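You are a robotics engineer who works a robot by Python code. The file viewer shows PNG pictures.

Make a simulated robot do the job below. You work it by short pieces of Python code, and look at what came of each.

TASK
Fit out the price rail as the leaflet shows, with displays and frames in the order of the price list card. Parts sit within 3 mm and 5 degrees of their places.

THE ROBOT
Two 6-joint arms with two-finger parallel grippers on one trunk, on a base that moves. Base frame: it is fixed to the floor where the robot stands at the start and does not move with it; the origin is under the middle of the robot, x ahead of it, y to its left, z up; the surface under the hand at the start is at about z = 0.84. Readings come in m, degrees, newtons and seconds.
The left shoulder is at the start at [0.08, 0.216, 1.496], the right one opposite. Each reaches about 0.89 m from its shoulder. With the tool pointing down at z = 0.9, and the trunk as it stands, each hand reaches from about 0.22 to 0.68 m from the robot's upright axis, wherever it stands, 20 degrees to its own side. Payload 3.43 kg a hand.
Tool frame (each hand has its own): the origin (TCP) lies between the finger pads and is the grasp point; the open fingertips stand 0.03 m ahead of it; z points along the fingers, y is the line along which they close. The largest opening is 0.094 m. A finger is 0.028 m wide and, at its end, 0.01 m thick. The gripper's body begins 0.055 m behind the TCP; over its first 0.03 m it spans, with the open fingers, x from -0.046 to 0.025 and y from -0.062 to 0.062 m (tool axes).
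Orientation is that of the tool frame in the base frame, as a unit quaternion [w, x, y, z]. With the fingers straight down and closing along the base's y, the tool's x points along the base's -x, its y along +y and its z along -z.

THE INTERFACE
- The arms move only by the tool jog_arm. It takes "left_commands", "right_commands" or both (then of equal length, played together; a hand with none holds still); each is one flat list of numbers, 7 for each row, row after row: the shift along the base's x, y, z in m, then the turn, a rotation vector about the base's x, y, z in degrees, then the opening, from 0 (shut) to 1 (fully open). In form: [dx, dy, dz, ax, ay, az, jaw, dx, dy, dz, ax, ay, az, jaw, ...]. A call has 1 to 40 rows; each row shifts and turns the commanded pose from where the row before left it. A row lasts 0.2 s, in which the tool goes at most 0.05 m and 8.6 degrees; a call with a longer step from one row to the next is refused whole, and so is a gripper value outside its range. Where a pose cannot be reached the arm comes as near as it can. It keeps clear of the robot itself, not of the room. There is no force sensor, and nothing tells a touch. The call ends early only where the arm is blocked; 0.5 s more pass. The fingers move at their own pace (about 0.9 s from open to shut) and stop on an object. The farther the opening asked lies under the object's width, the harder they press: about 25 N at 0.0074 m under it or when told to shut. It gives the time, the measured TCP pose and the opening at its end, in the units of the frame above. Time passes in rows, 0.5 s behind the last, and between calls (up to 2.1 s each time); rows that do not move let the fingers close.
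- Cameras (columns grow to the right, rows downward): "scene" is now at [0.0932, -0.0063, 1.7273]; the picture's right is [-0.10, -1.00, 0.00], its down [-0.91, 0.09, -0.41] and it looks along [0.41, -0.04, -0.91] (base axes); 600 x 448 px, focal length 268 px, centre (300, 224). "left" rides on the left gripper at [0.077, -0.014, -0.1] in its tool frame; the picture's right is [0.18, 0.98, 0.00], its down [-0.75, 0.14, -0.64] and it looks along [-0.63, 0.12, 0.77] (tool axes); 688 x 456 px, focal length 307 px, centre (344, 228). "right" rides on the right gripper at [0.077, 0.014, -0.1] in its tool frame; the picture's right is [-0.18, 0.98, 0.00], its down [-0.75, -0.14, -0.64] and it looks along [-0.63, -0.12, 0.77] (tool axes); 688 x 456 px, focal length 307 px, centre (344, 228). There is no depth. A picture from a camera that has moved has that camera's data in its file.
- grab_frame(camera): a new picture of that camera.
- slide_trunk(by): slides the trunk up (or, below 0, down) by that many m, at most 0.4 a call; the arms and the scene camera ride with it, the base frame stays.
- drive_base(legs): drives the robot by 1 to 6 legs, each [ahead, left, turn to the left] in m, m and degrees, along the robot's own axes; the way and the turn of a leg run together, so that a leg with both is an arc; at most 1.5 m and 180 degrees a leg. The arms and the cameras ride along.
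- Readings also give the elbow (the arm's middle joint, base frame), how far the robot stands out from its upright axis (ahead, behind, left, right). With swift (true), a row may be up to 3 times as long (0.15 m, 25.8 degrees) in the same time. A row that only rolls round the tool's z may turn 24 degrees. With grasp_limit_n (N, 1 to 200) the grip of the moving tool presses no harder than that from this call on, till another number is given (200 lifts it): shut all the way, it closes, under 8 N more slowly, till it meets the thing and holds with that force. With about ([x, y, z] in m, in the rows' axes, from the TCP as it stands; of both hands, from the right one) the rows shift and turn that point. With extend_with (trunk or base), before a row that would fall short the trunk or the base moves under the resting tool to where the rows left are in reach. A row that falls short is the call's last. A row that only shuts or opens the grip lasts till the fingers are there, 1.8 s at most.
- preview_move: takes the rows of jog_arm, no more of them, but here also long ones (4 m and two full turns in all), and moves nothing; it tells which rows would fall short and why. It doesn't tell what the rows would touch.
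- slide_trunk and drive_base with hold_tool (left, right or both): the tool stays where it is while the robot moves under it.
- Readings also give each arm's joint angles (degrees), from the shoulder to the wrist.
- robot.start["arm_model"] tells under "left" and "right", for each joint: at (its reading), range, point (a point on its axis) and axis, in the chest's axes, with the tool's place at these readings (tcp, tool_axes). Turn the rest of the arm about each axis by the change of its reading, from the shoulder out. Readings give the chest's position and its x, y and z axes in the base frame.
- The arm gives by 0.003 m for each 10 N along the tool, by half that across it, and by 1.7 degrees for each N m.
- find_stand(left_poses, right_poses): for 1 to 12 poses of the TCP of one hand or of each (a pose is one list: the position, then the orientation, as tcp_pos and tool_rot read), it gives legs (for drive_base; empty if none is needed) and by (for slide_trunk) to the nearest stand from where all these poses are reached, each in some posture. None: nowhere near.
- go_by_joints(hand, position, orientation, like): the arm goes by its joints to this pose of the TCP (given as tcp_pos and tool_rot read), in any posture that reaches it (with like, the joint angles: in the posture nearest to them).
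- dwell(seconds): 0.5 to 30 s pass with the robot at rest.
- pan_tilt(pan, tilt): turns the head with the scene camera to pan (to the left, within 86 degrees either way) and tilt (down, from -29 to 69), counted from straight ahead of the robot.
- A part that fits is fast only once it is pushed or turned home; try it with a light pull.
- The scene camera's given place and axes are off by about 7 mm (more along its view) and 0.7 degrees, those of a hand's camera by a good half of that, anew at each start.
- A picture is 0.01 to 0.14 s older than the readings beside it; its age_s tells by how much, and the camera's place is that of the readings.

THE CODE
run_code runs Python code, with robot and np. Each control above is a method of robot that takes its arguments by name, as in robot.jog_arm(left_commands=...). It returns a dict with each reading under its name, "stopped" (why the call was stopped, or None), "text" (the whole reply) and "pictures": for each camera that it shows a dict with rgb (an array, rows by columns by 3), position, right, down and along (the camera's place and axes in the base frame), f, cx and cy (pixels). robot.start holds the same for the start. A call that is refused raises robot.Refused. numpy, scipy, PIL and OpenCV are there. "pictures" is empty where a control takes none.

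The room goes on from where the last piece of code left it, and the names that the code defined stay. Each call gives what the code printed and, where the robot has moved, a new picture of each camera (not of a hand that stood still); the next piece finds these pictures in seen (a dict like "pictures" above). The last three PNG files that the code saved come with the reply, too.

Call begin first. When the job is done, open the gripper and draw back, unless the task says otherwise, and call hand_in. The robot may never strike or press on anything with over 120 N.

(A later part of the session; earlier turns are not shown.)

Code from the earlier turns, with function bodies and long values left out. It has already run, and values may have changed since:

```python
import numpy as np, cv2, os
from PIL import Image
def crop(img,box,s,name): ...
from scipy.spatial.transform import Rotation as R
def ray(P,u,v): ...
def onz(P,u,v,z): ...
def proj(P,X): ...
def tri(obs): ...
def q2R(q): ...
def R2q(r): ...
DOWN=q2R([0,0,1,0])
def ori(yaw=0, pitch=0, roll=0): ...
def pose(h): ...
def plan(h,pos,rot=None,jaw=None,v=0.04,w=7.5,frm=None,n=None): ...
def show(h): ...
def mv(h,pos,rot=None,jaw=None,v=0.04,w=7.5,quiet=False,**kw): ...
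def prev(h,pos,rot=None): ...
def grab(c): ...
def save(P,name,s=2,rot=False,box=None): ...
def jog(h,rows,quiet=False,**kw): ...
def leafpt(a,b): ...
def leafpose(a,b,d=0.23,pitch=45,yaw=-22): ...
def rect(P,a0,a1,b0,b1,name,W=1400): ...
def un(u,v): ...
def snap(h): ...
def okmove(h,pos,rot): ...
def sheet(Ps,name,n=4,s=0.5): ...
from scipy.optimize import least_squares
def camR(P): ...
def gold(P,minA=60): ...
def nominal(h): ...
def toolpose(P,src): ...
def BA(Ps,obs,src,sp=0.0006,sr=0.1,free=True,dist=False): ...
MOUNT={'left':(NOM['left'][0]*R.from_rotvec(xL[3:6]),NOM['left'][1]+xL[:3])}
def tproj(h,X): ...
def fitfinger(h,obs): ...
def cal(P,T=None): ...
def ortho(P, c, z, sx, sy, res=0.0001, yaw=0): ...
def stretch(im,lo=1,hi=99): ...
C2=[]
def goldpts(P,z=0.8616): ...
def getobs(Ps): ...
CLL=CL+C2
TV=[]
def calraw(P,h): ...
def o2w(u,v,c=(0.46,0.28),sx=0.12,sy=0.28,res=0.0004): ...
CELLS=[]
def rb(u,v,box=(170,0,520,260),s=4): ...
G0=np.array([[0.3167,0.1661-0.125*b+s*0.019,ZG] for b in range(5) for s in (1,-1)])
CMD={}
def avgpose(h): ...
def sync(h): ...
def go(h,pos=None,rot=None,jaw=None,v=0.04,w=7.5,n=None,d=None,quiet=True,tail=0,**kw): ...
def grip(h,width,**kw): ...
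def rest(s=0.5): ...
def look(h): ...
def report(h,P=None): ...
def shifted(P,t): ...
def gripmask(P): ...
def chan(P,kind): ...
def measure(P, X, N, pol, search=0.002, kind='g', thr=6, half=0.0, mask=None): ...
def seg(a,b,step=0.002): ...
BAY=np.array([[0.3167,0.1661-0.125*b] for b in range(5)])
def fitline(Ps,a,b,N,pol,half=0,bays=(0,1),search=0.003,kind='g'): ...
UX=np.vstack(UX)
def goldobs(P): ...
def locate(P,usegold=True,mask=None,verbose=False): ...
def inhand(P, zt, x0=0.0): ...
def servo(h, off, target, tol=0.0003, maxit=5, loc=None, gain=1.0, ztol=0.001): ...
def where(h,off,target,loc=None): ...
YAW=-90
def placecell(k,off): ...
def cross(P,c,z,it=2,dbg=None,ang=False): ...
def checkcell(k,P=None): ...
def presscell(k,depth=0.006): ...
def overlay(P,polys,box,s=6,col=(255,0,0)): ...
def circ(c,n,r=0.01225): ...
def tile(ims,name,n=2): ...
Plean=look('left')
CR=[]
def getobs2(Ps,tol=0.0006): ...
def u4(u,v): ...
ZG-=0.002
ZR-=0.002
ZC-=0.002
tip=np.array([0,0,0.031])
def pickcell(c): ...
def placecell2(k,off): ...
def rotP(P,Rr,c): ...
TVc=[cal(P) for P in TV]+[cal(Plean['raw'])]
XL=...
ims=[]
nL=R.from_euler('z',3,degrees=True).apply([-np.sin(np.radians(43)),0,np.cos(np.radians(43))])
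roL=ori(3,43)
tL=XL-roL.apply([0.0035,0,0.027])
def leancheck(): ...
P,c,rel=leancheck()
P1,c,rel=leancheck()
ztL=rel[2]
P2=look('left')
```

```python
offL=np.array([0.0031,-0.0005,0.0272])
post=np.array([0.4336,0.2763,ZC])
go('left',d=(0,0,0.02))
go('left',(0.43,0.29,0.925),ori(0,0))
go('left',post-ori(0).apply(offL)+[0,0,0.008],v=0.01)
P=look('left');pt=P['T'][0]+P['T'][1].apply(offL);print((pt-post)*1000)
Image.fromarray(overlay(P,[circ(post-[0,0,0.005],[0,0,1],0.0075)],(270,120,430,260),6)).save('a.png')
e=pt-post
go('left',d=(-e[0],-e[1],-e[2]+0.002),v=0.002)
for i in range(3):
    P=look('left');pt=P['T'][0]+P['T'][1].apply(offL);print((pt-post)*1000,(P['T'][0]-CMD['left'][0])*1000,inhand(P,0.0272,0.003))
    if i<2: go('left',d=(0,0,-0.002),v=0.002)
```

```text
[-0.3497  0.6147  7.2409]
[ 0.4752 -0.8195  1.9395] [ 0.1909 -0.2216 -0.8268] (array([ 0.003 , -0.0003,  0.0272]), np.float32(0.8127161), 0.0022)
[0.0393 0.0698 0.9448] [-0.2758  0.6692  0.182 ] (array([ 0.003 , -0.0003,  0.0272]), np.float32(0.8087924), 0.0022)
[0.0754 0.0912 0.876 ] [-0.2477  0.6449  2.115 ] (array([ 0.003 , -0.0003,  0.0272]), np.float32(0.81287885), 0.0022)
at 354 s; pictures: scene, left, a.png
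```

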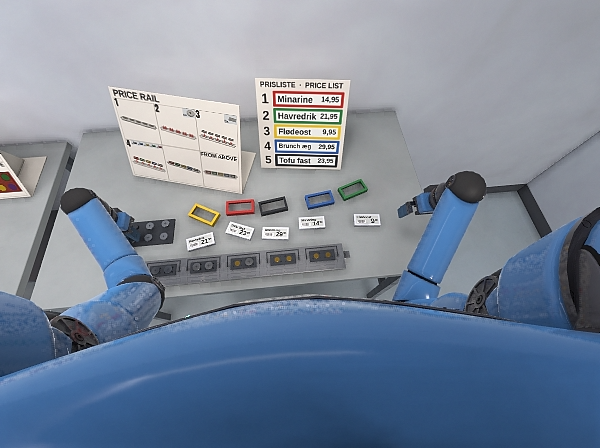

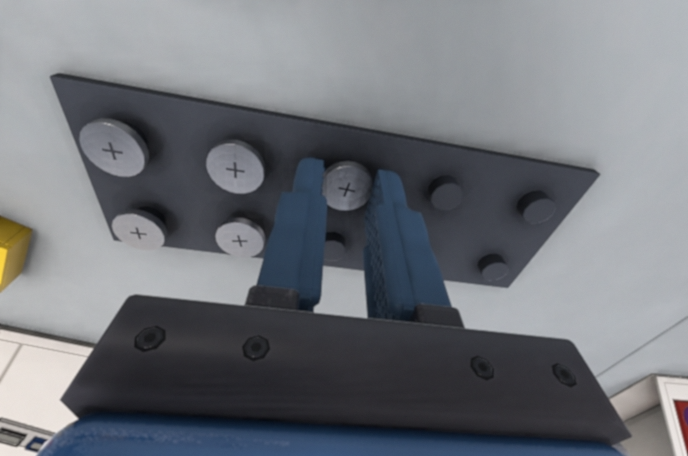

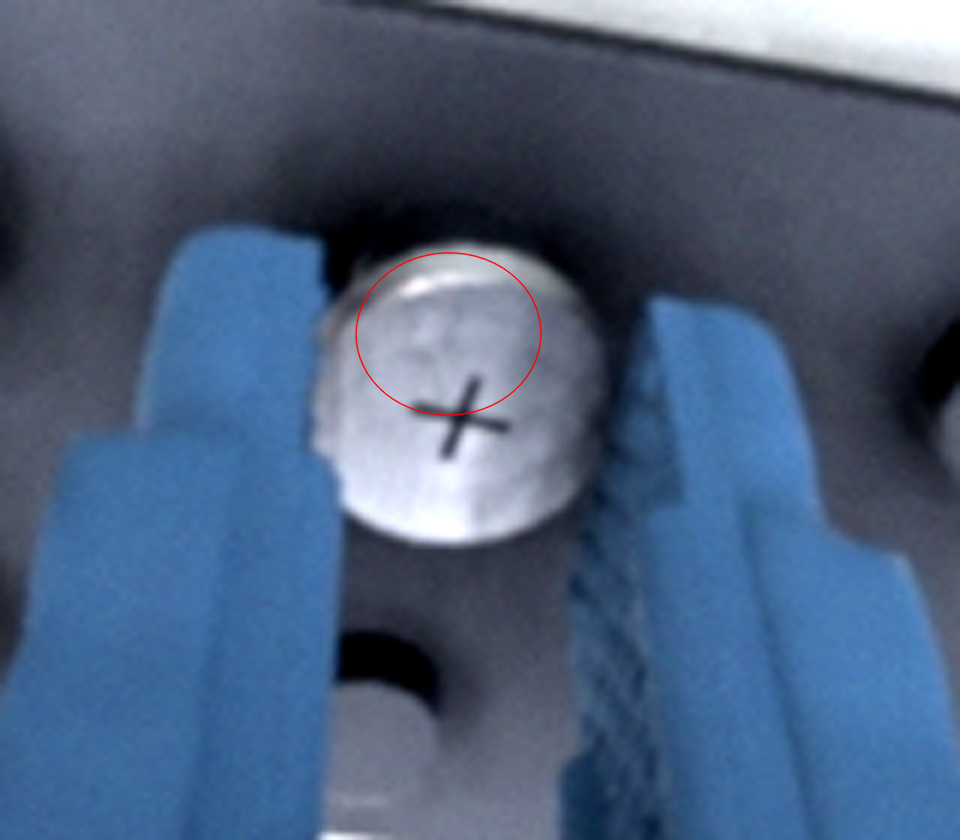

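```python
go('left',d=(0,0,0.035),v=0.01)
P=look('left');off,q,_=inhand(P,0.0281,0.003);print(off,q)
go('left',(0.37,0.12,0.925),ori(-90))
P=placecell(4,off);P=presscell(4)
```

```text
[ 0.0024 -0.0002  0.0281] 0.81486064
  err [-0.29  0.97 -1.02] (15, 35, 0) rot [ 0.12 -0.19 -0.07]
  err [-0.55 -0.03  0.27] (13, 35, 0) rot [ 0.08 -0.23 -0.03]
  at [-0.24  0.05  3.74] tcp-cmd [ 0.17 -0.59 -0.42] (12, 34, 0) rot [ 0.13 -0.07 -0.12] w 0.023
  at [ 0.26 -0.1  -0.5 ] tcp-cmd [ 0.43 -0.71  3.08] (11, 26, 0) rot [ 0.12 -0.39  0.  ] w 0.0233
  cell 4 [ 0.   -0.12] q 0.79 ang 82.1
  at [-0.13 -2.42 13.3 ] tcp-cmd [ 0.13 -0.69  0.29] (16, 18, 0) rot [0.22 0.2  0.  ] w 0.0
  at [ 0.42 -1.42  6.23] tcp-cmd [ 0.33 -1.98  7.02] (15, 18, 0) rot [ 0.   -0.21  0.  ] w 0.0
  cell 4 [ 0.11 -0.08] q 0.8 ang 81.6
at 370 s; pictures: scene, left
```

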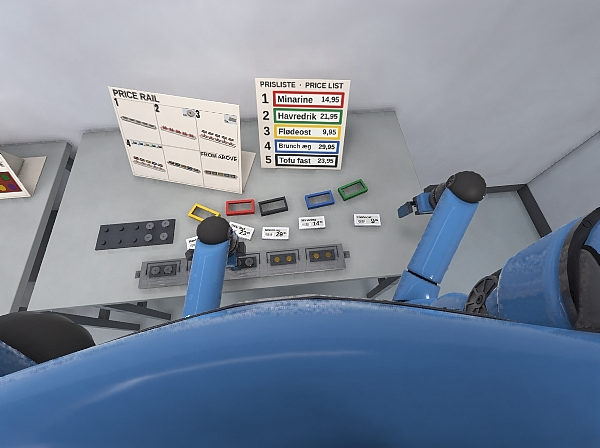

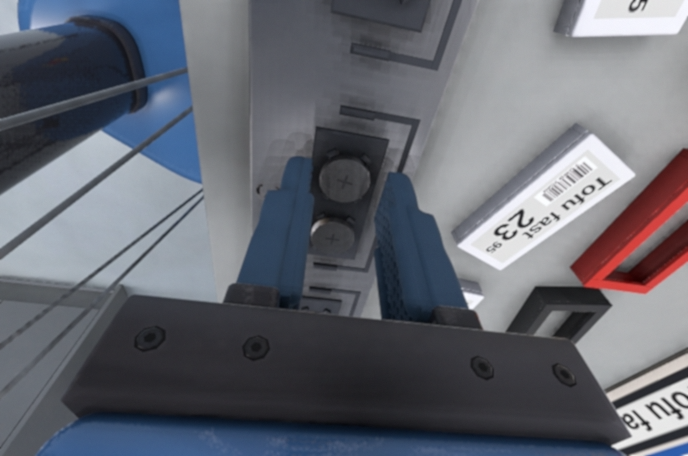

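```python
def presscell(k,depth=0.006):
    h='left';tg=G0[k]
    P=checkcell(k); e=P['T'][0]+P['T'][1].apply(tip)-tg
    grip(h,0.0)
    go(h,d=(-e[0],-e[1],-(e[2]-0.0055)-depth),v=0.003,tail=3)
    P,e=where(h,tip,tg)
    assert e[2]<0.0068,'cell high'
    go(h,d=(0,0,depth+0.008),v=0.005);grip(h,0.033)
    return checkcell(k)
prev('left',(0.3167,-0.353,0.918),ori(-90));prev('left',(0.3167,-0.353,0.88),ori(-90))
for ci,k in ((7,7),(3,6)):
    print('cell',ci,'->',k)
    off,P2=pickcell(CELLS[ci]); P=placecell(k,off); P=presscell(k)
```

```text
every row is in reach
every row is in reach
cell 7 -> 7
  hover rel [  0.07   0.78 -39.35] 0.84
  low rel [ -0.37  -0.03 -27.69]
  w 0.0227 0.0227 zt 27.83 [(array([ 0.15, -0.41, 27.83]), 0.82), (array([ 0.18, -0.41, 27.83]), 0.83)]
  err [-0.14  0.09 -1.32] (21, 15, 1) rot [ 0.11  0.15 -0.03]
  at [-0.27 -0.43  3.74] tcp-cmd [-0.15 -0.51  0.56] (19, 15, 1) rot [ 0.06  0.1  -0.05] w 0.0227
  at [0.2  0.25 0.21] tcp-cmd [0.15 0.01 4.77] (18, 17, 1) rot [ 0.05 -0.03  0.04] w 0.0228
  cell 7 [ 0.12 -0.02] q 0.8 ang -0.1
  at [ 0.48 -0.39  5.58] tcp-cmd [ 0.81 -0.48  6.47] (21, 9, 1) rot [ 0.1  -0.15  0.07] w 0.0
  cell 7 [0.1  0.03] q 0.81 ang 0.0
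cell 3 -> 6
  hover rel [ -0.04   1.03 -41.47] 0.84
  hover rel [  0.24  -0.27 -40.54] 0.83
  low rel [  0.09  -0.33 -26.92]
  w 0.023 0.023 zt 27.07 [(array([-0.82, -0.27, 27.07]), 0.82), (array([-0.81, -0.26, 27.07]), 0.82)]
  err [-1.73  0.67 -1.52] (12, 36, 0) rot [0.07 0.17 0.01]
  err [-0.37 -0.1  -0.3 ] (12, 30, 0) rot [ 0.02  0.16 -0.01]
  at [ 0.26 -0.24  3.74] tcp-cmd [ 1.53 -0.61  0.45] (12, 26, 0) rot [ 0.04  0.11 -0.02] w 0.023
  at [ 0.25 -0.63 -0.83] tcp-cmd [ 1.61 -1.05  3.62] (11, 26, 0) rot [-0.06  0.06  0.02] w 0.023
  cell 6 [ 0.03 -0.07] q 0.79 ang 10.6
  at [0.11 0.96 6.07] tcp-cmd [0.97 0.91 7.61] (15, 18, 0) rot [-0.03 -0.14  0.05] w 0.0
  cell 6 [0.08 0.01] q 0.77 ang 10.3
at 414 s; pictures: scene, left
```

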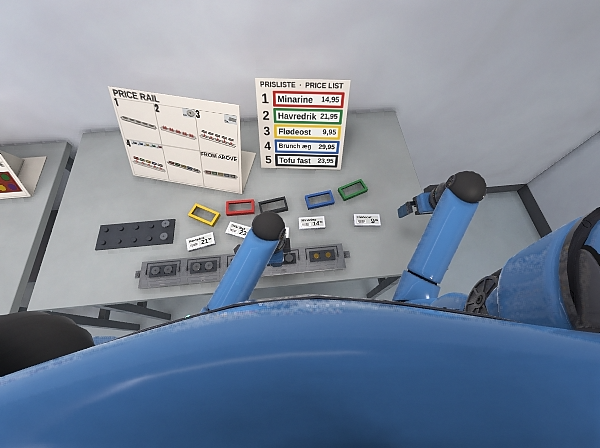

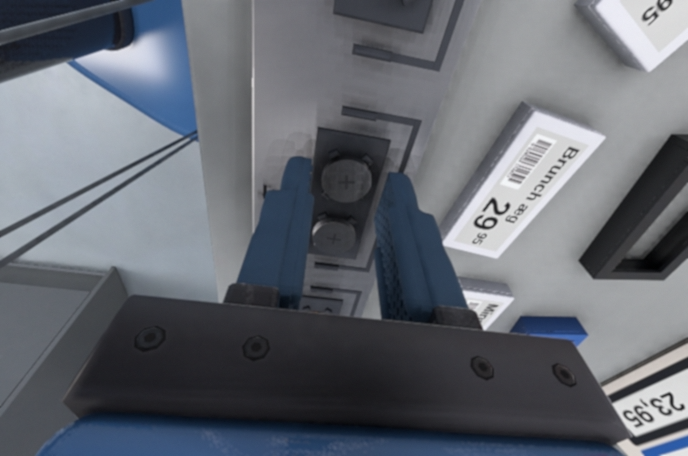

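```python
for ci,k in ((8,9),(4,8)):
    print('cell',ci,'->',k)
    off,P2=pickcell(CELLS[ci]); P=placecell(k,off); P=presscell(k)
```

```text
cell 8 -> 9
  hover rel [ -1.16   0.16 -42.  ] 0.84
  hover rel [ -0.54   0.53 -40.7 ] 0.84
  low rel [  0.15  -1.2  -28.4 ]
  low rel [  0.01  -1.06 -26.71]
  w 0.0228 0.0228 zt 26.54 [(array([-0.55, -0.38, 26.54]), 0.83), (array([-0.55, -0.4 , 26.54]), 0.82)]
  err [-1.2  -0.86 -1.16] (18, 11, 1) rot [-0.06  0.07 -0.02]
  err [-0.36  0.48 -1.07] (19, 11, 1) rot [-0.03  0.01  0.  ]
  at [ 0.88 -0.77  2.99] tcp-cmd [ 1.79 -0.46  0.26] (18, 11, 1) rot [-0.08  0.01 -0.02] w 0.0228
  err [-0.88  0.77  0.51] (18, 11, 1) rot [-0.08  0.01 -0.02]
  err [-0.11 -0.32 -0.35] (18, 10, 1) rot [-0.11  0.01  0.  ]
  at [ 0.07 -0.38 -0.55] tcp-cmd [ 1.58 -0.34  4.28] (17, 11, 1) rot [-0.15  0.19 -0.1 ] w 0.0228
  cell 9 [0.09 0.02] q 0.79 ang -0.6
  at [0.32 0.11 5.73] tcp-cmd [ 1.87 -0.15  6.62] (21, 9, 1) rot [-0.14 -0.01 -0.05] w 0.0
  cell 9 [0.2  0.03] q 0.8 ang -0.2
cell 4 -> 8
  hover rel [ -1.94  -0.74 -40.7 ] 0.82
  hover rel [ -0.23  -0.4  -41.1 ] 0.82
  low rel [  0.52  -0.33 -27.41]
  w 0.0231 0.024 zt 27.4 [(array([-0.61, -0.21, 27.4 ]), 0.81), (array([-0.61, -0.24, 27.4 ]), 0.84)]
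  err [-0.34 -0.12 -1.65] (12, 26, 0) rot [-0.07  0.27 -0.08]
  err [-0.09  0.23 -1.43] (12, 26, 0) rot [-0.1   0.22 -0.09]
  at [ 0.38 -0.21  2.94] tcp-cmd [ 0.75 -0.24  0.86] (12, 26, 0) rot [-0.03  0.26 -0.11] w 0.0233
  at [ 0.23 -0.54 -0.72] tcp-cmd [ 0.72 -0.63  4.14] (11, 26, 0) rot [-0.07  0.19 -0.13] w 0.0233
  cell 8 [ 0.04 -0.04] q 0.79 ang -0.2
  at [ 0.61 -0.02  5.65] tcp-cmd [ 1.8  -0.14  7.08] (15, 18, 0) rot [-0.15 -0.19 -0.1 ] w 0.0
  cell 8 [ 0.09 -0.06] q 0.81 ang 0.1
at 459 s; pictures: scene, left
```

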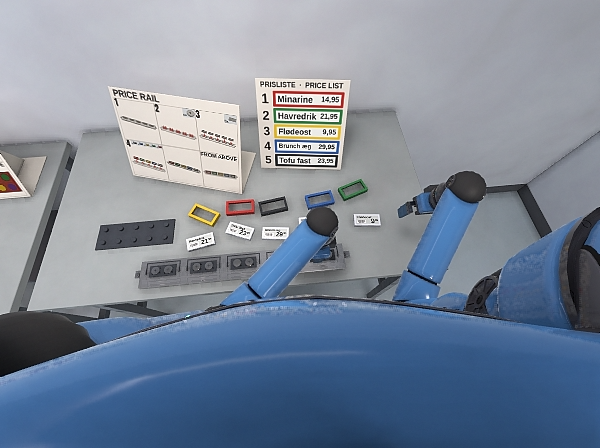

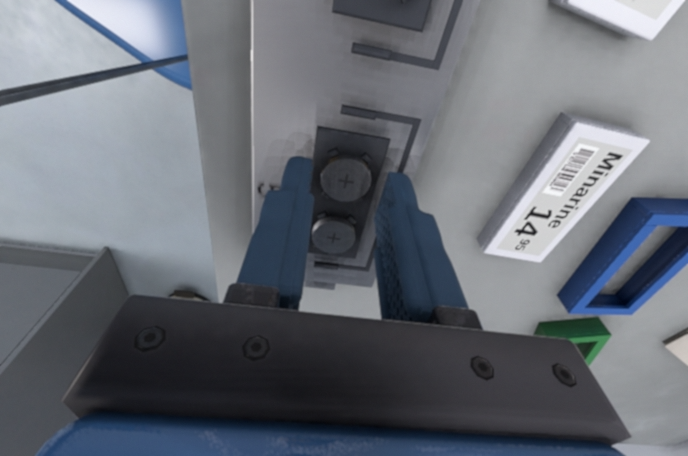

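```python
go('left',d=(0,0,0.02),v=0.01)
for k in (1,0):
    go('left',(G0[k][0],G0[k][1],0.92));go('left',(G0[k][0],G0[k][1],0.902),v=0.01)
    presscell(k);go('left',d=(0,0,0.015))
grip('left',0.094)
SV=[];ims=[]
go('left',(0.35,0.166,0.93),ori(0))
for b in range(5):
    go('left',(0.335,BAY[b][1]+0.005,0.925));P=look('left');t,n,e=locate(P);P=shifted(P,t);SV.append(P)
    checkcell(2*b,P);checkcell(2*b+1,P);ims.append(stretch(ortho(P,BAY[b],ZG+0.0055,0.07,0.12,0.0002)))
tile(ims,'a.png',2)
for pos,yaw,pi in [((0.46,-0.31,0.94),0,0),((0.46,-0.19,0.94),0,0),((0.46,-0.07,0.94),0,0),((0.46,0.06,0.94),0,0),((0.41,0.06,0.92),0,15),((0.41,-0.07,0.92),0,15),((0.41,-0.19,0.92),0,15),((0.41,-0.31,0.92),0,15)]:
    if not okmove('left',pos,ori(yaw,pi)): print('skip',pos); continue
    go('left',pos,ori(yaw,pi));rest();SV.append(look('left'))
sheet(SV[5:],'b.png',2,1)
```

```text
cell 1 [ 0.01 -0.09] q 0.8 ang 84.0
  at [0.12 0.91 5.92] tcp-cmd [0.32 0.56 8.1 ] (21, 9, 0) rot [ 0.02 -0.12 -0.16] w 0.0
  cell 1 [ 0.04 -0.09] q 0.82 ang 83.8
  cell 0 [ 0.02 -0.06] q 0.8 ang -0.2
  at [1.4  0.55 5.51] tcp-cmd [1.84 0.01 7.45] (9, 9, 0) rot [ 0.21 -0.21 -0.08] w 0.0
  cell 0 [ 0.08 -0.01] q 0.81 ang -0.3
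  cell 0 [-0.05 -0.06] q 0.84 ang -0.6
  cell 1 [-0.05 -0.07] q 0.82 ang 84.1
  cell 2 [-0.    0.02] q 0.83 ang 79.0
  cell 3 [ 0.02 -0.02] q 0.84 ang -0.3
  cell 4 [-0.04  0.19] q 0.83 ang 81.7
  cell 5 [-0.05  0.12] q 0.84 ang 0.3
  cell 6 [0.04 0.02] q 0.84 ang 9.7
  cell 7 [-0.02 -0.  ] q 0.84 ang 0.0
  cell 8 [ 0.04 -0.01] q 0.84 ang -0.0
  cell 9 [ 0.05 -0.  ] q 0.84 ang -0.4
at 501 s; pictures: scene, left, a.png, b.png
```

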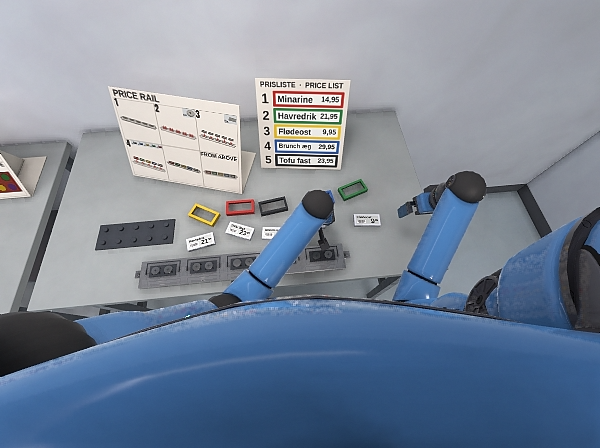

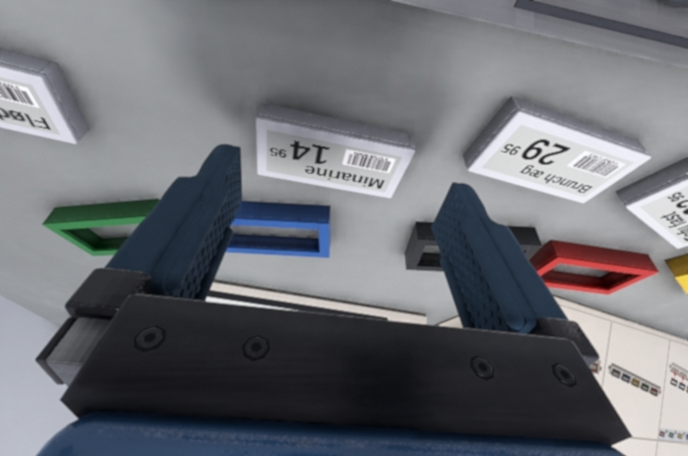

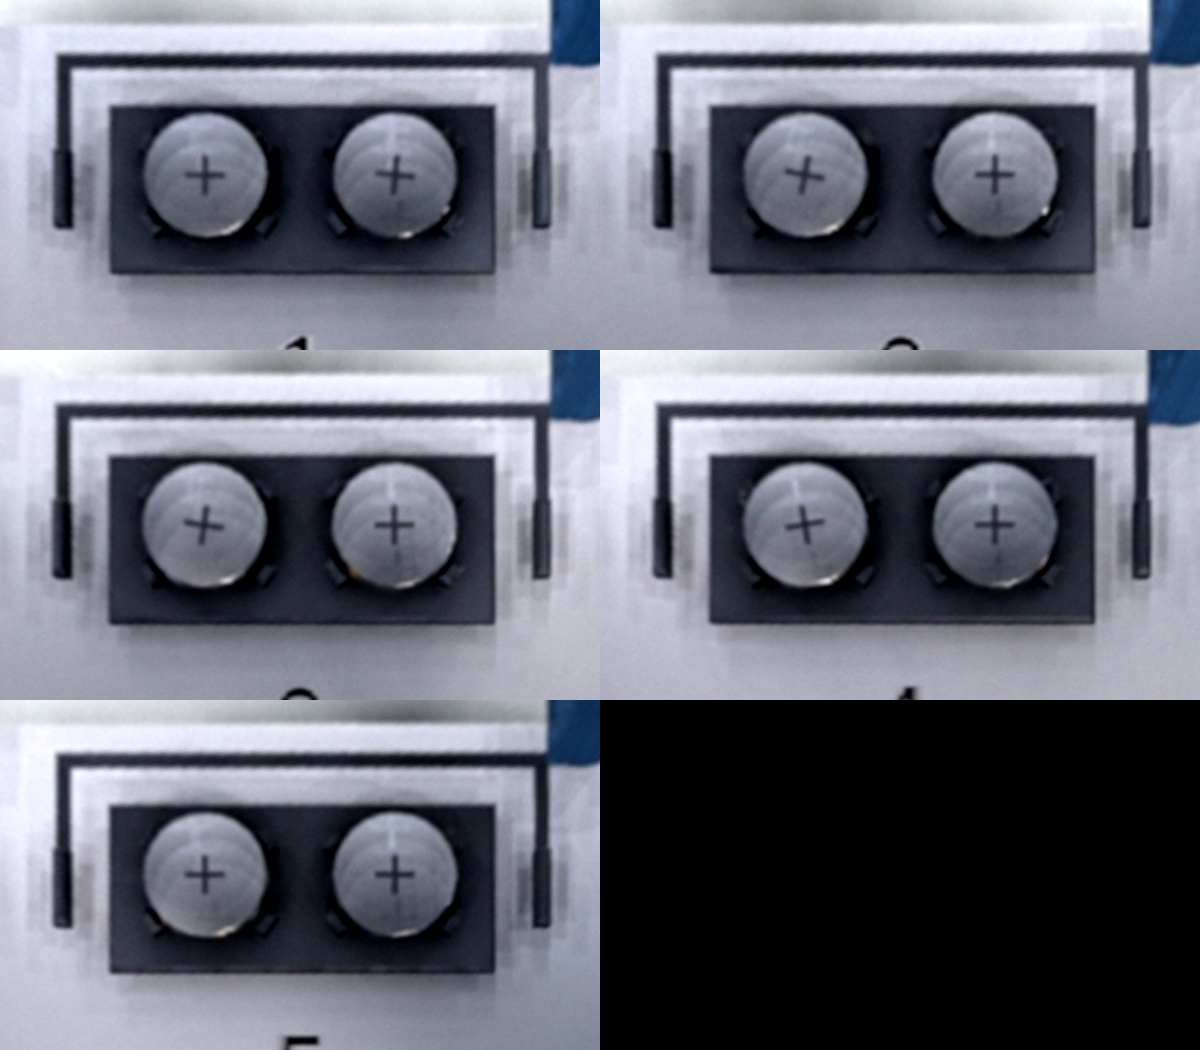

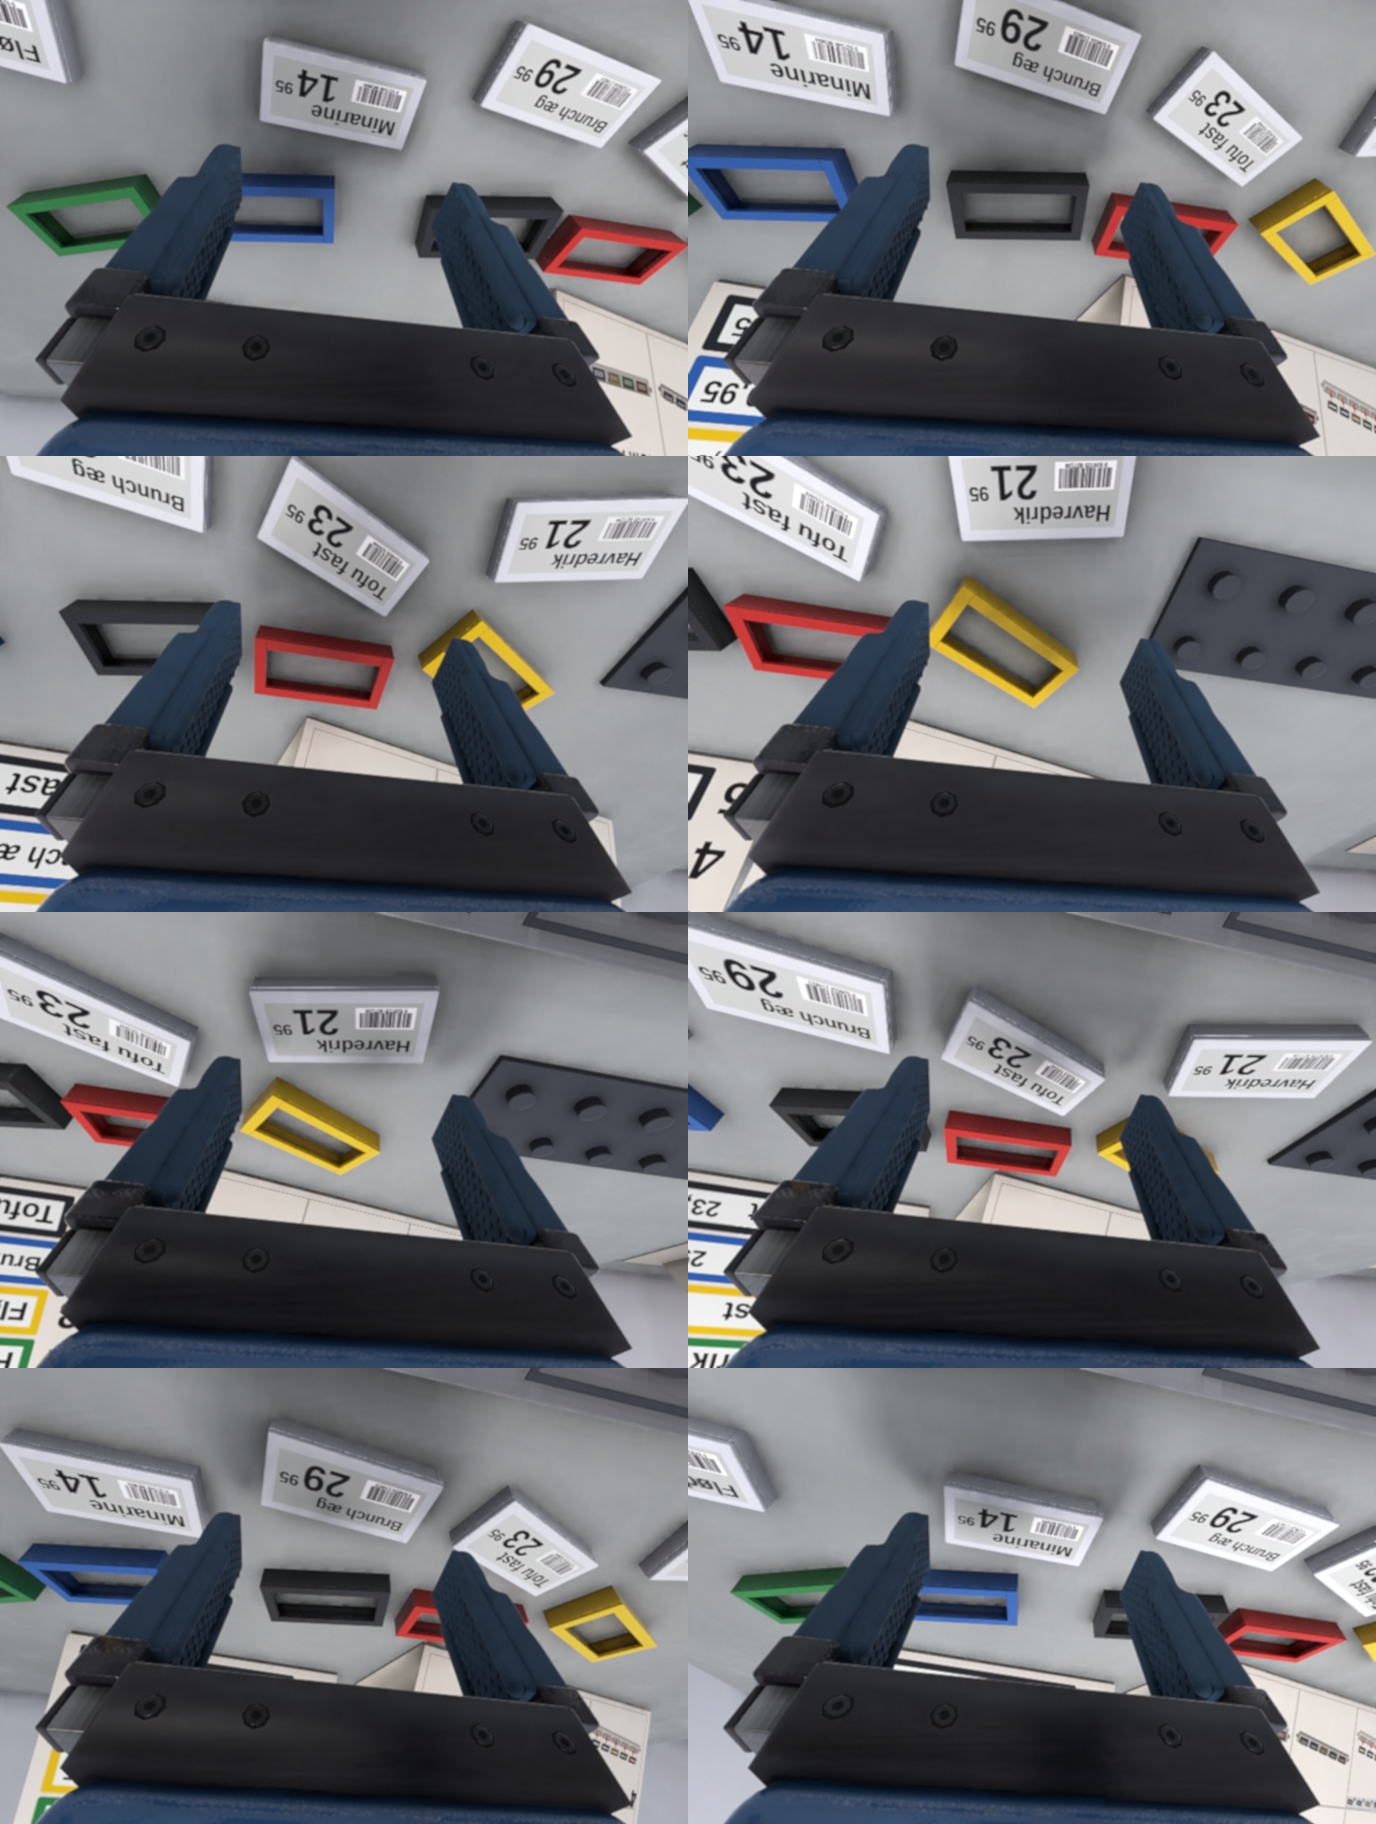

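```python
A_,B_=SV[5],SV[12]
for a,b in [((265,42),(256,118)),((426,68),(415,150)),((405,149),(391,198)),((260,121),(257,175))]: print(tri([(A_,*a),(B_,*b)]))
print('red')
A_,B_=SV[7],SV[10]
for a,b in [((255,636-456),(946-688,1125-912)),((394,658-456),(1071-688,1143-912)),((377,709-456),(1057-688,1175-912)),((255,692-456),(948-688,1163-912))]: print(tri([(A_,*a),(B_,*b)]))
tile([stretch(ortho(Q,(0.47,y),0.853,0.2,0.28,0.0004)) for Q,y in zip(SV[5:9],(-0.33,-0.19,-0.07,0.04))],'a.png')
save(SV[9],'b.png',5,True,(220,40,470,280))
save(SV[11],'c.png',5,True,(230,30,470,280))
```

```text
(array([ 0.4163, -0.3583,  0.8516]), [array([-1.4, -0.4]), array([1.4, 0.2])])
(array([ 0.4116, -0.2753,  0.8612]), [array([1.1, 0.1]), array([-1. , -0.2])])
(array([ 0.4586, -0.272 ,  0.8544]), [array([-1.7, -0.3]), array([1.5, 0.4])])
(array([ 0.4568, -0.3598,  0.8537]), [array([-0.8, -0.2]), array([0.7, 0.1])])
red
(array([ 0.4981, -0.1211,  0.8524]), [array([1.3, 0.2]), array([-1.2, -0.1])])
(array([ 0.4997, -0.0247,  0.8517]), [array([0., 0.]), array([-0., -0.])])
(array([ 0.5505, -0.0239,  0.8526]), [array([0.6, 0.1]), array([-0.5, -0.1])])
(array([ 0.5431, -0.1202,  0.8585]), [array([0.8, 0.1]), array([-0.7, -0. ])])
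at 501 s; pictures: a.png, b.png, c.png
```

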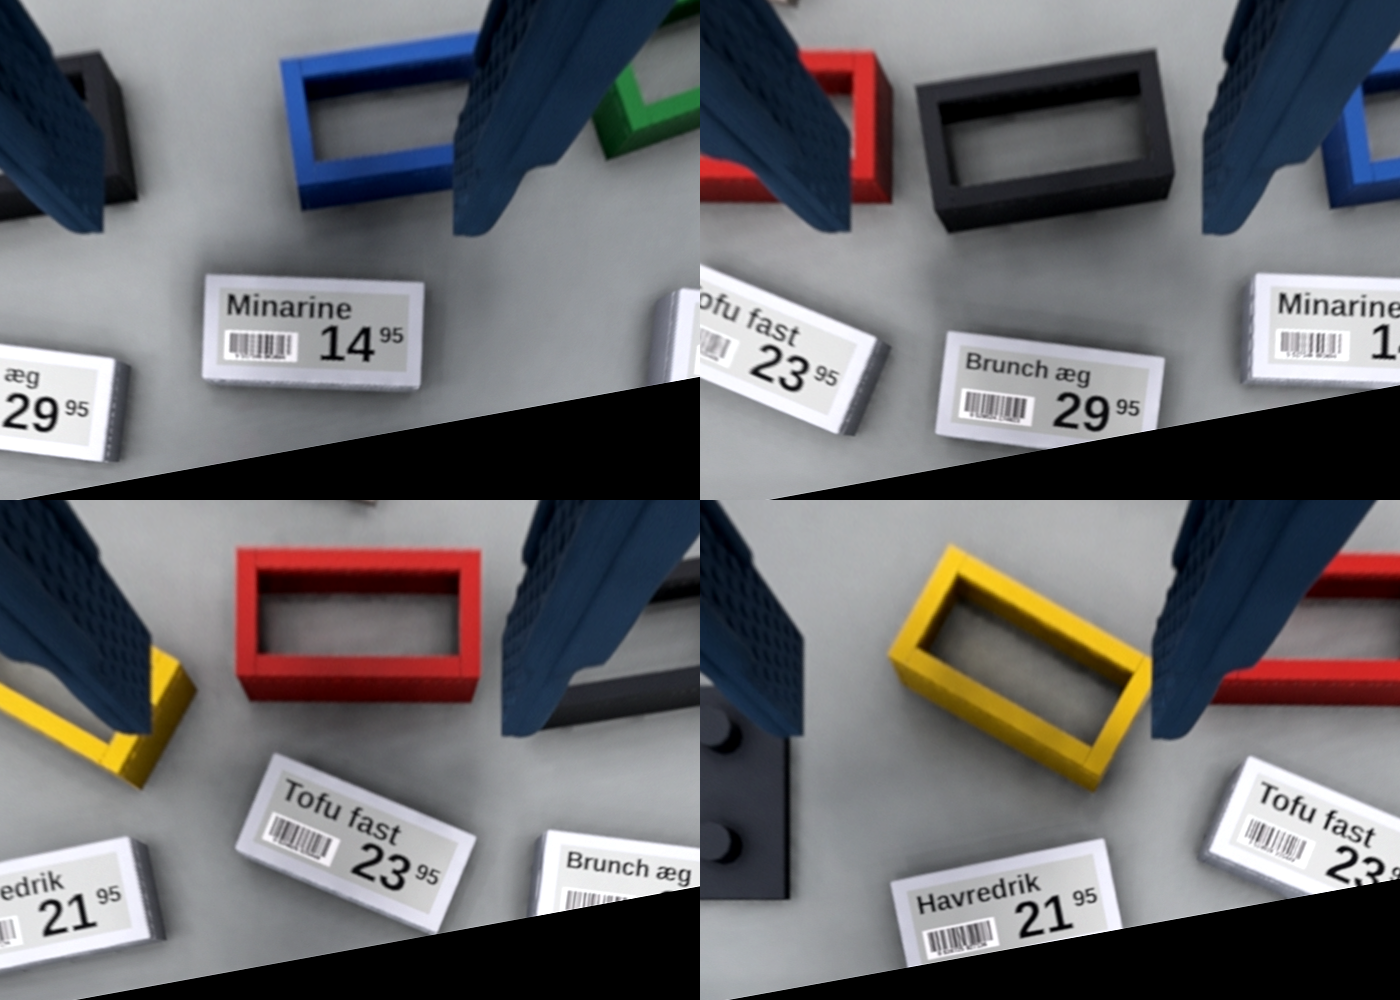

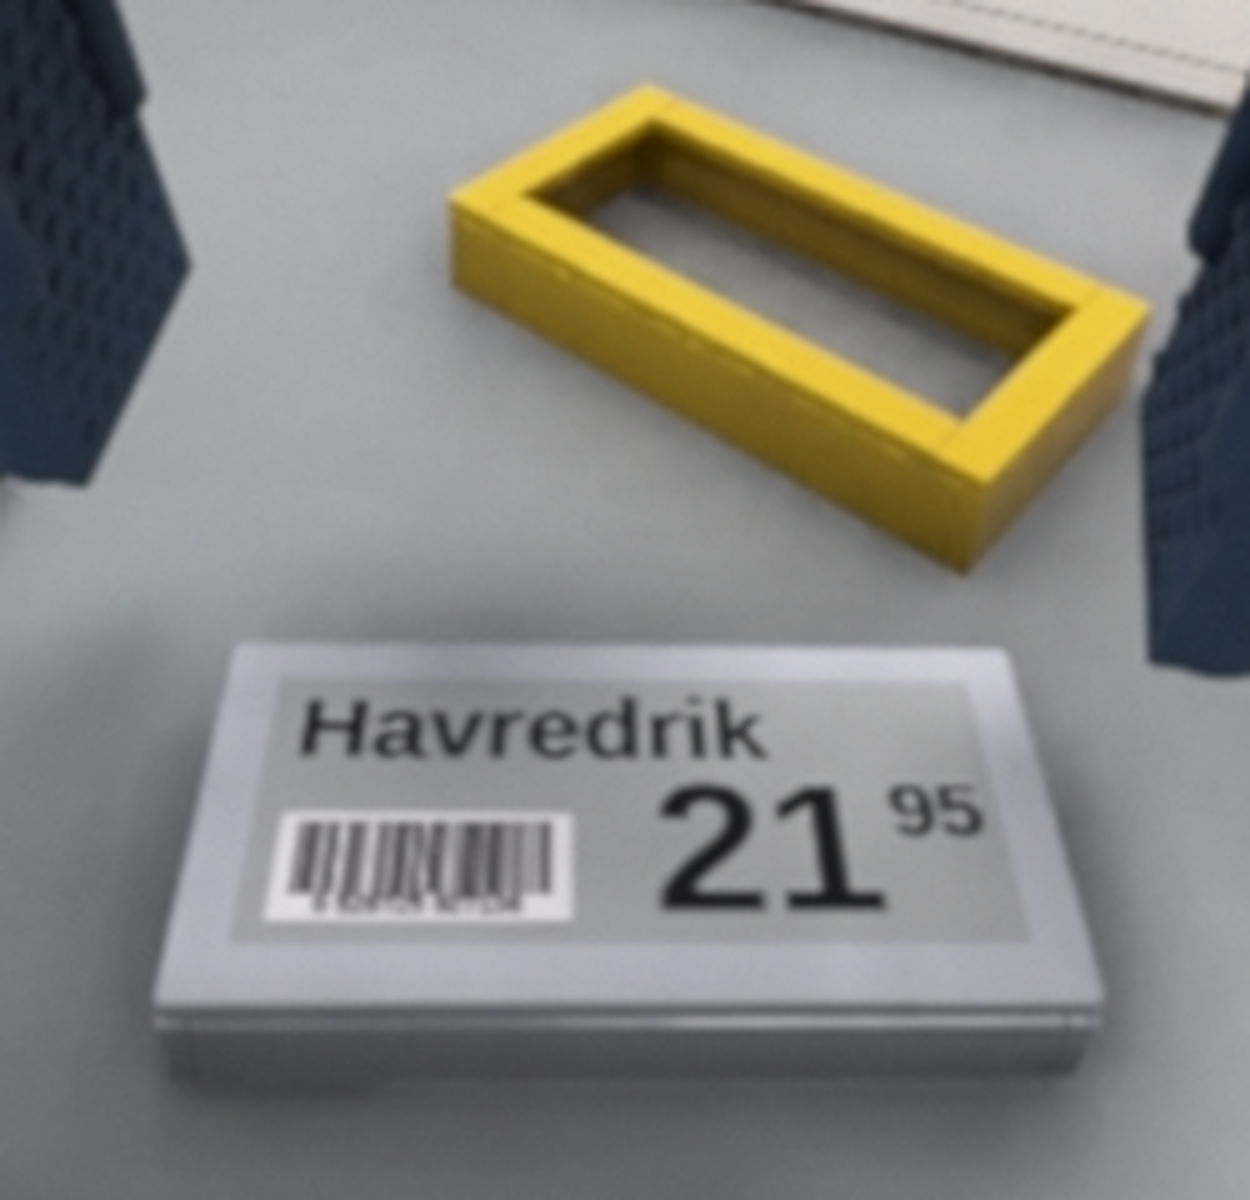

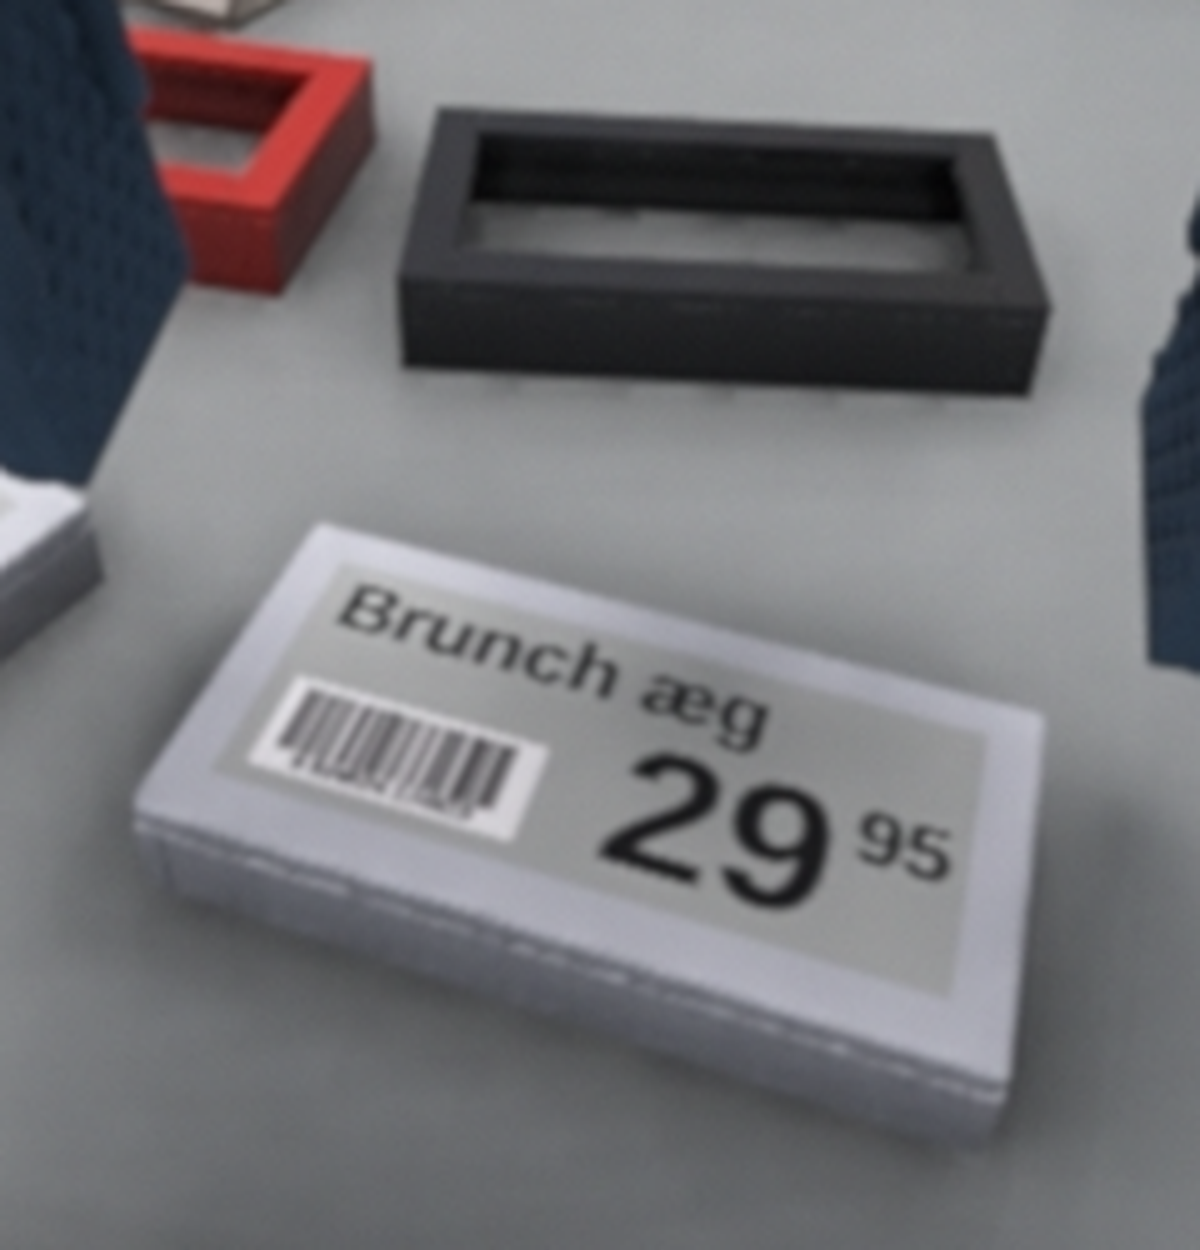

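```python
def rectpts(hx,hy,m=0.003,step=0.002):
    X=[];N=[]
    for a,b,n in (((hx,-hy+m),(hx,hy-m),(1,0)),((-hx,-hy+m),(-hx,hy-m),(-1,0)),((-hx+m,hy),(hx-m,hy),(0,1)),((-hx+m,-hy),(hx-m,-hy),(0,-1))):
        q=seg(a,b,step if n[0] else step/2);X.append(q);N.append(np.tile(n,(len(q),1)))
    return np.vstack(X),np.vstack(N).astype(float)
def place2(X,c,yaw,z):
    cs,sn=np.cos(np.radians(yaw)),np.sin(np.radians(yaw)); return np.c_[c[0]+cs*X[:,0]-sn*X[:,1],c[1]+sn*X[:,0]+cs*X[:,1],np.full(len(X),z)]
def outline(hx,hy,c,yaw,z): return place2(np.array([[hx,hy],[hx,-hy],[-hx,-hy],[-hx,hy],[hx,hy]]),c,yaw,z)
def fitrect(Ps,c,yaw,z,rects,freez=False,freesize=False,searches=(0.003,0.001),verbose=True,sig=0.0002,zsig=0.003):
    # rects: (hx,hy,pol,kind,thr); returns centre, yaw, z
    x=np.array([c[0],c[1],yaw,z]+[a for r in rects for a in r[:2]],float); x0=x.copy()
    for search in searches:
        D=[]
        for P in Ps:
            for ri,(hx,hy,pol,kind,thr) in enumerate(rects):
                X2,N2=rectpts(x[4+2*ri],x[5+2*ri]);X=place2(X2,x[:2],x[2],x[3]);N=place2(N2,(0,0),x[2],0)
                off,ok,st=measure(P,X,N,pol,search,kind,thr)
                if ok.sum()==0: continue
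                d=X[ok]+N[ok]*off[ok,None]-P['position'];D.append((P['position'],d/-d[:,2:],N2[ok],ri))
        def f(x):
            cs,sn=np.cos(np.radians(x[2])),np.sin(np.radians(x[2]));r=[]
            for o,d,N2,ri in D:
                q=(o+d*(o[2]-x[3]))[:,:2]-x[:2];q=np.c_[cs*q[:,0]+sn*q[:,1],-sn*q[:,0]+cs*q[:,1]]
                r.append(((q*N2).sum(1)-np.abs(N2)@x[4+2*ri:6+2*ri])/sig)
            return np.concatenate(r+[(x[:2]-x0[:2])/0.01,[(x[2]-x0[2])/5,(x[3]-x0[3])/(zsig if freez else 1e-7)],(x[4:]-x0[4:])/(0.003 if freesize else 1e-7)])
        s=least_squares(f,x,x_scale='jac',loss='soft_l1');x=s.x
    cnt=[[int(sum((N2@n>0.5).sum() for o,d,N2,ri in D if ri==k)) for n in ((1,0),(-1,0),(0,1),(0,-1))] for k in range(len(rects))]
    if verbose: print('  fit',np.round(x[:2],4),'yaw',round(x[2],2),'z',round(x[3],4),'size',np.round(x[4:]*1000,2) if freesize else '',cnt,'med',round(np.median(np.abs(s.fun[:-len(x)]))*sig*1000,2))
    return x
def ow(u,v,c,res=0.0004,sx=0.2,sy=0.28): return np.array([c[0]+sx/2-v*res,c[1]+sy/2-u*res])
DISP={'Minarine':[ow(313,330,(0.47,-0.33)),-2.0],'Brunch':[ow(350,395,(0.47,-0.19)),-6.5],'Tofu':[ow(355,342,(0.47,-0.07)),-22.5],'Havredrik':[ow(310,412,(0.47,0.04)),11.5]}
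POOL=SV[5:]+[cal(P) for P in CR]+[cal(P) for P in CLL]
for n_,(c,yw) in DISP.items():
    Ps=[P for P in POOL if np.linalg.norm(P['position']-[*c,0.853])<0.26]
    print(n_,len(Ps))
    x=fitrect(Ps,c,yw,0.853,[(0.021,0.0438,-1,'g',5)],True,True)
    x=fitrect(Ps,x[:2],x[2],x[3],[(0.0158,0.0382,1,'g',3)],True,True,(0.0015,0.001))
    DISP[n_]=[x[:2],x[2]]
FRM={'red':[ow(358,112,(0.47,-0.07)),0],'black':[ow(346,129,(0.47,-0.19)),8.7],'yellow':[ow(321,158,(0.47,0.04)),-30],'blue':[ow(410,106,(0.47,-0.33)),8.5]}
for n_,(c,yw) in FRM.items():
    Ps=[P for P in POOL if np.linalg.norm(P['position']-[*c,0.853])<0.3]
    print(n_,len(Ps))
    x=fitrect(Ps,c,yw,0.855,[(0.0255,0.0485,-1,n_,4),(0.0175,0.0405,1,n_,4)],True,True)
    FRM[n_]=[x[:2],x[2]]
```

```text
Minarine 17
  fit [ 0.4376 -0.3148] yaw -2.1 z 0.8532 size [21.07 43.56] [[317, 331, 450, 264]] med 0.27
  fit [ 0.4378 -0.3151] yaw -2.14 z 0.8537 size [15.43 37.63] [[264, 289, 257, 189]] med 0.25
Brunch 20
  fit [ 0.4114 -0.1897] yaw -7.14 z 0.8526 size [20.98 44.08] [[419, 403, 333, 439]] med 0.21
  fit [ 0.4115 -0.1898] yaw -7.22 z 0.8533 size [15.49 38.12] [[352, 346, 263, 304]] med 0.21
Tofu 12
  fit [ 0.4328 -0.0718] yaw -22.63 z 0.8518 size [21.05 44.28] [[210, 233, 155, 148]] med 0.25
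  fit [ 0.4326 -0.072 ] yaw -22.57 z 0.8527 size [15.48 38.07] [[174, 201, 127, 98]] med 0.27
Havredrik 22
  fit [0.4058 0.057 ] yaw 11.54 z 0.853 size [20.94 43.89] [[359, 571, 448, 356]] med 0.27
  fit [0.4059 0.057 ] yaw 11.52 z 0.8536 size [15.46 37.91] [[313, 456, 294, 215]] med 0.28
red 10
  fit [ 0.5223 -0.0733] yaw -0.38 z 0.8561 size [25.13 48.26 16.83 39.95] [[110, 113, 103, 257], [78, 81, 56, 147]] med 0.28
black 12
  fit [ 0.5157 -0.1885] yaw 8.85 z 0.8559 size [25.08 48.01 17.12 37.45] [[94, 4, 125, 167], [0, 98, 22, 17]] med 0.26
yellow 12
  fit [0.5038 0.0499] yaw -29.67 z 0.8558 size [24.96 48.09 16.64 39.84] [[145, 204, 127, 111], [105, 136, 70, 94]] med 0.23
blue 9
  fit [ 0.5251 -0.3534] yaw 8.34 z 0.8565 size [24.92 48.15 16.7  39.87] [[99, 127, 98, 67], [90, 112, 64, 47]] med 0.26
at 501 s; pictures: none, as the robot has not moved
```

```python
ZT=0.8405;ZD=0.853;ZF=0.856
DR=[(0.021,0.044,-1,'g',5),(0.0155,0.038,1,'g',3)]
def FRr(n): return [(0.025,0.0482,-1,n,4),(0.0167,0.0399,1,n,4)] if n!='black' else [(0.025,0.0482,-1,'black',4)]
HY={'left':-90,'right':90}
def yawof(Rt): return np.degrees(np.arctan2(*(Rt*DOWN.inv()).apply([1,0,0])[[1,0]]))
def drawfit(P,x,rects,s=4,box=(170,20,520,330)): return overlay(P,[outline(r[0],r[1],x[:2],x[2],x[3]) for r in rects],box,s)
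def hoverpart(h,c,yaw,z,rects,wopen):
    z0=CMD[h][0][2]
    if z0<0.925: go(h,d=(0,0,0.93-z0),v=0.015)
    go(h,(c[0],c[1],0.93),ori(HY[h]+yaw),jaw=wopen/0.094)
    go(h,(c[0],c[1],0.903),v=0.01)
    for i in range(3):
        P=look(h);x=fitrect([P],c,yaw,z,rects);rel=x[:2]-P['T'][0][:2];dy=x[2]+HY[h]-yawof(P['T'][1])
        print('  rel',np.round(rel*1000,2),'dyaw',round(dy,2))
        assert np.linalg.norm(x[:2]-c)<0.005
        if np.hypot(*rel)<0.0012 and abs(dy)<0.5: break
        go(h,d=(rel[0]*0.7,rel[1]*0.7,0),rot=R.from_euler('z',dy,degrees=True)*CMD[h][1])
    return P,x
def takepart(h,P,x,rects,ztcp):
    rel=x[:2]-P['T'][0][:2]
    go(h,d=(rel[0]*0.5,rel[1]*0.5,ztcp-P['T'][0][2]),v=0.006)
    P0=look(h);w=grip(h,0,grasp_limit_n=200);P1=look(h)
    zt=(P0['T'][0][2]+P1['T'][0][2])/2-x[3];print('  w',w,'zt',round(zt*1000,2),'read-cmd',np.round((P1['T'][0]-CMD[h][0])*1000,2))
    go(h,d=(0,0,0.02),v=0.006);P2=look(h)
    go(h,d=(0,0,0.03),v=0.015);P3=look(h)
    R0=ori(HY[h]);Qs=[cal(Q['raw'],(np.zeros(3),R0)) for Q in (P1,P2,P3)]
    for Q in Qs: xh=fitrect([Q],(0,0),0,-zt,rects,True,zsig=0.0004)
    xh=fitrect(Qs[1:],(0,0),0,-zt,rects,True,zsig=0.0001)
    Image.fromarray(drawfit(Qs[2],xh,rects)).save('a.png')
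    print('  w',P3['w'])
    return R0.inv().apply([xh[0],xh[1],xh[3]]),xh[2]
go('left',(0.42,-0.30,0.94),ori(-30))
c,yw=DISP['Minarine']
P,x=hoverpart('left',c,yw,ZD,DR,0.056)
Image.fromarray(drawfit(P,x,DR)).save('b.png')
off,dyaw=takepart('left',P,x,DR,0.875);print(off,dyaw)
```

```text
fit [ 0.4381 -0.3154] yaw -2.08 z 0.853 size  [[41, 41, 36, 36], [35, 36, 26, 22]] med 0.09
  rel [-0.85 -1.99] dyaw -0.07
  fit [ 0.439  -0.3152] yaw -2.06 z 0.853 size  [[41, 41, 36, 36], [34, 35, 25, 21]] med 0.12
  rel [-0.79 -0.29] dyaw -0.07
  w 0.0414 zt 22.07 read-cmd [0.97 0.66 0.76]
  fit [-0.0004  0.    ] yaw 0.11 z -0.0216 size  [[18, 11, 36, 36], [20, 36, 26, 19]] med 0.09
  fit [-0.0004 -0.    ] yaw 0.07 z -0.0216 size  [[18, 11, 36, 36], [21, 36, 26, 18]] med 0.11
  fit [-0.0003  0.0001] yaw 0.18 z -0.0213 size  [[11, 11, 36, 19], [21, 29, 26, 21]] med 0.11
  fit [-0.0003 -0.    ] yaw 0.12 z -0.0216 size  [[29, 22, 72, 56], [42, 65, 52, 37]] med 0.11
  w 0.0414
[-0.     -0.0003  0.0216] 0.12408605104754236
at 511 s; pictures: scene, left, b.png, a.png
```

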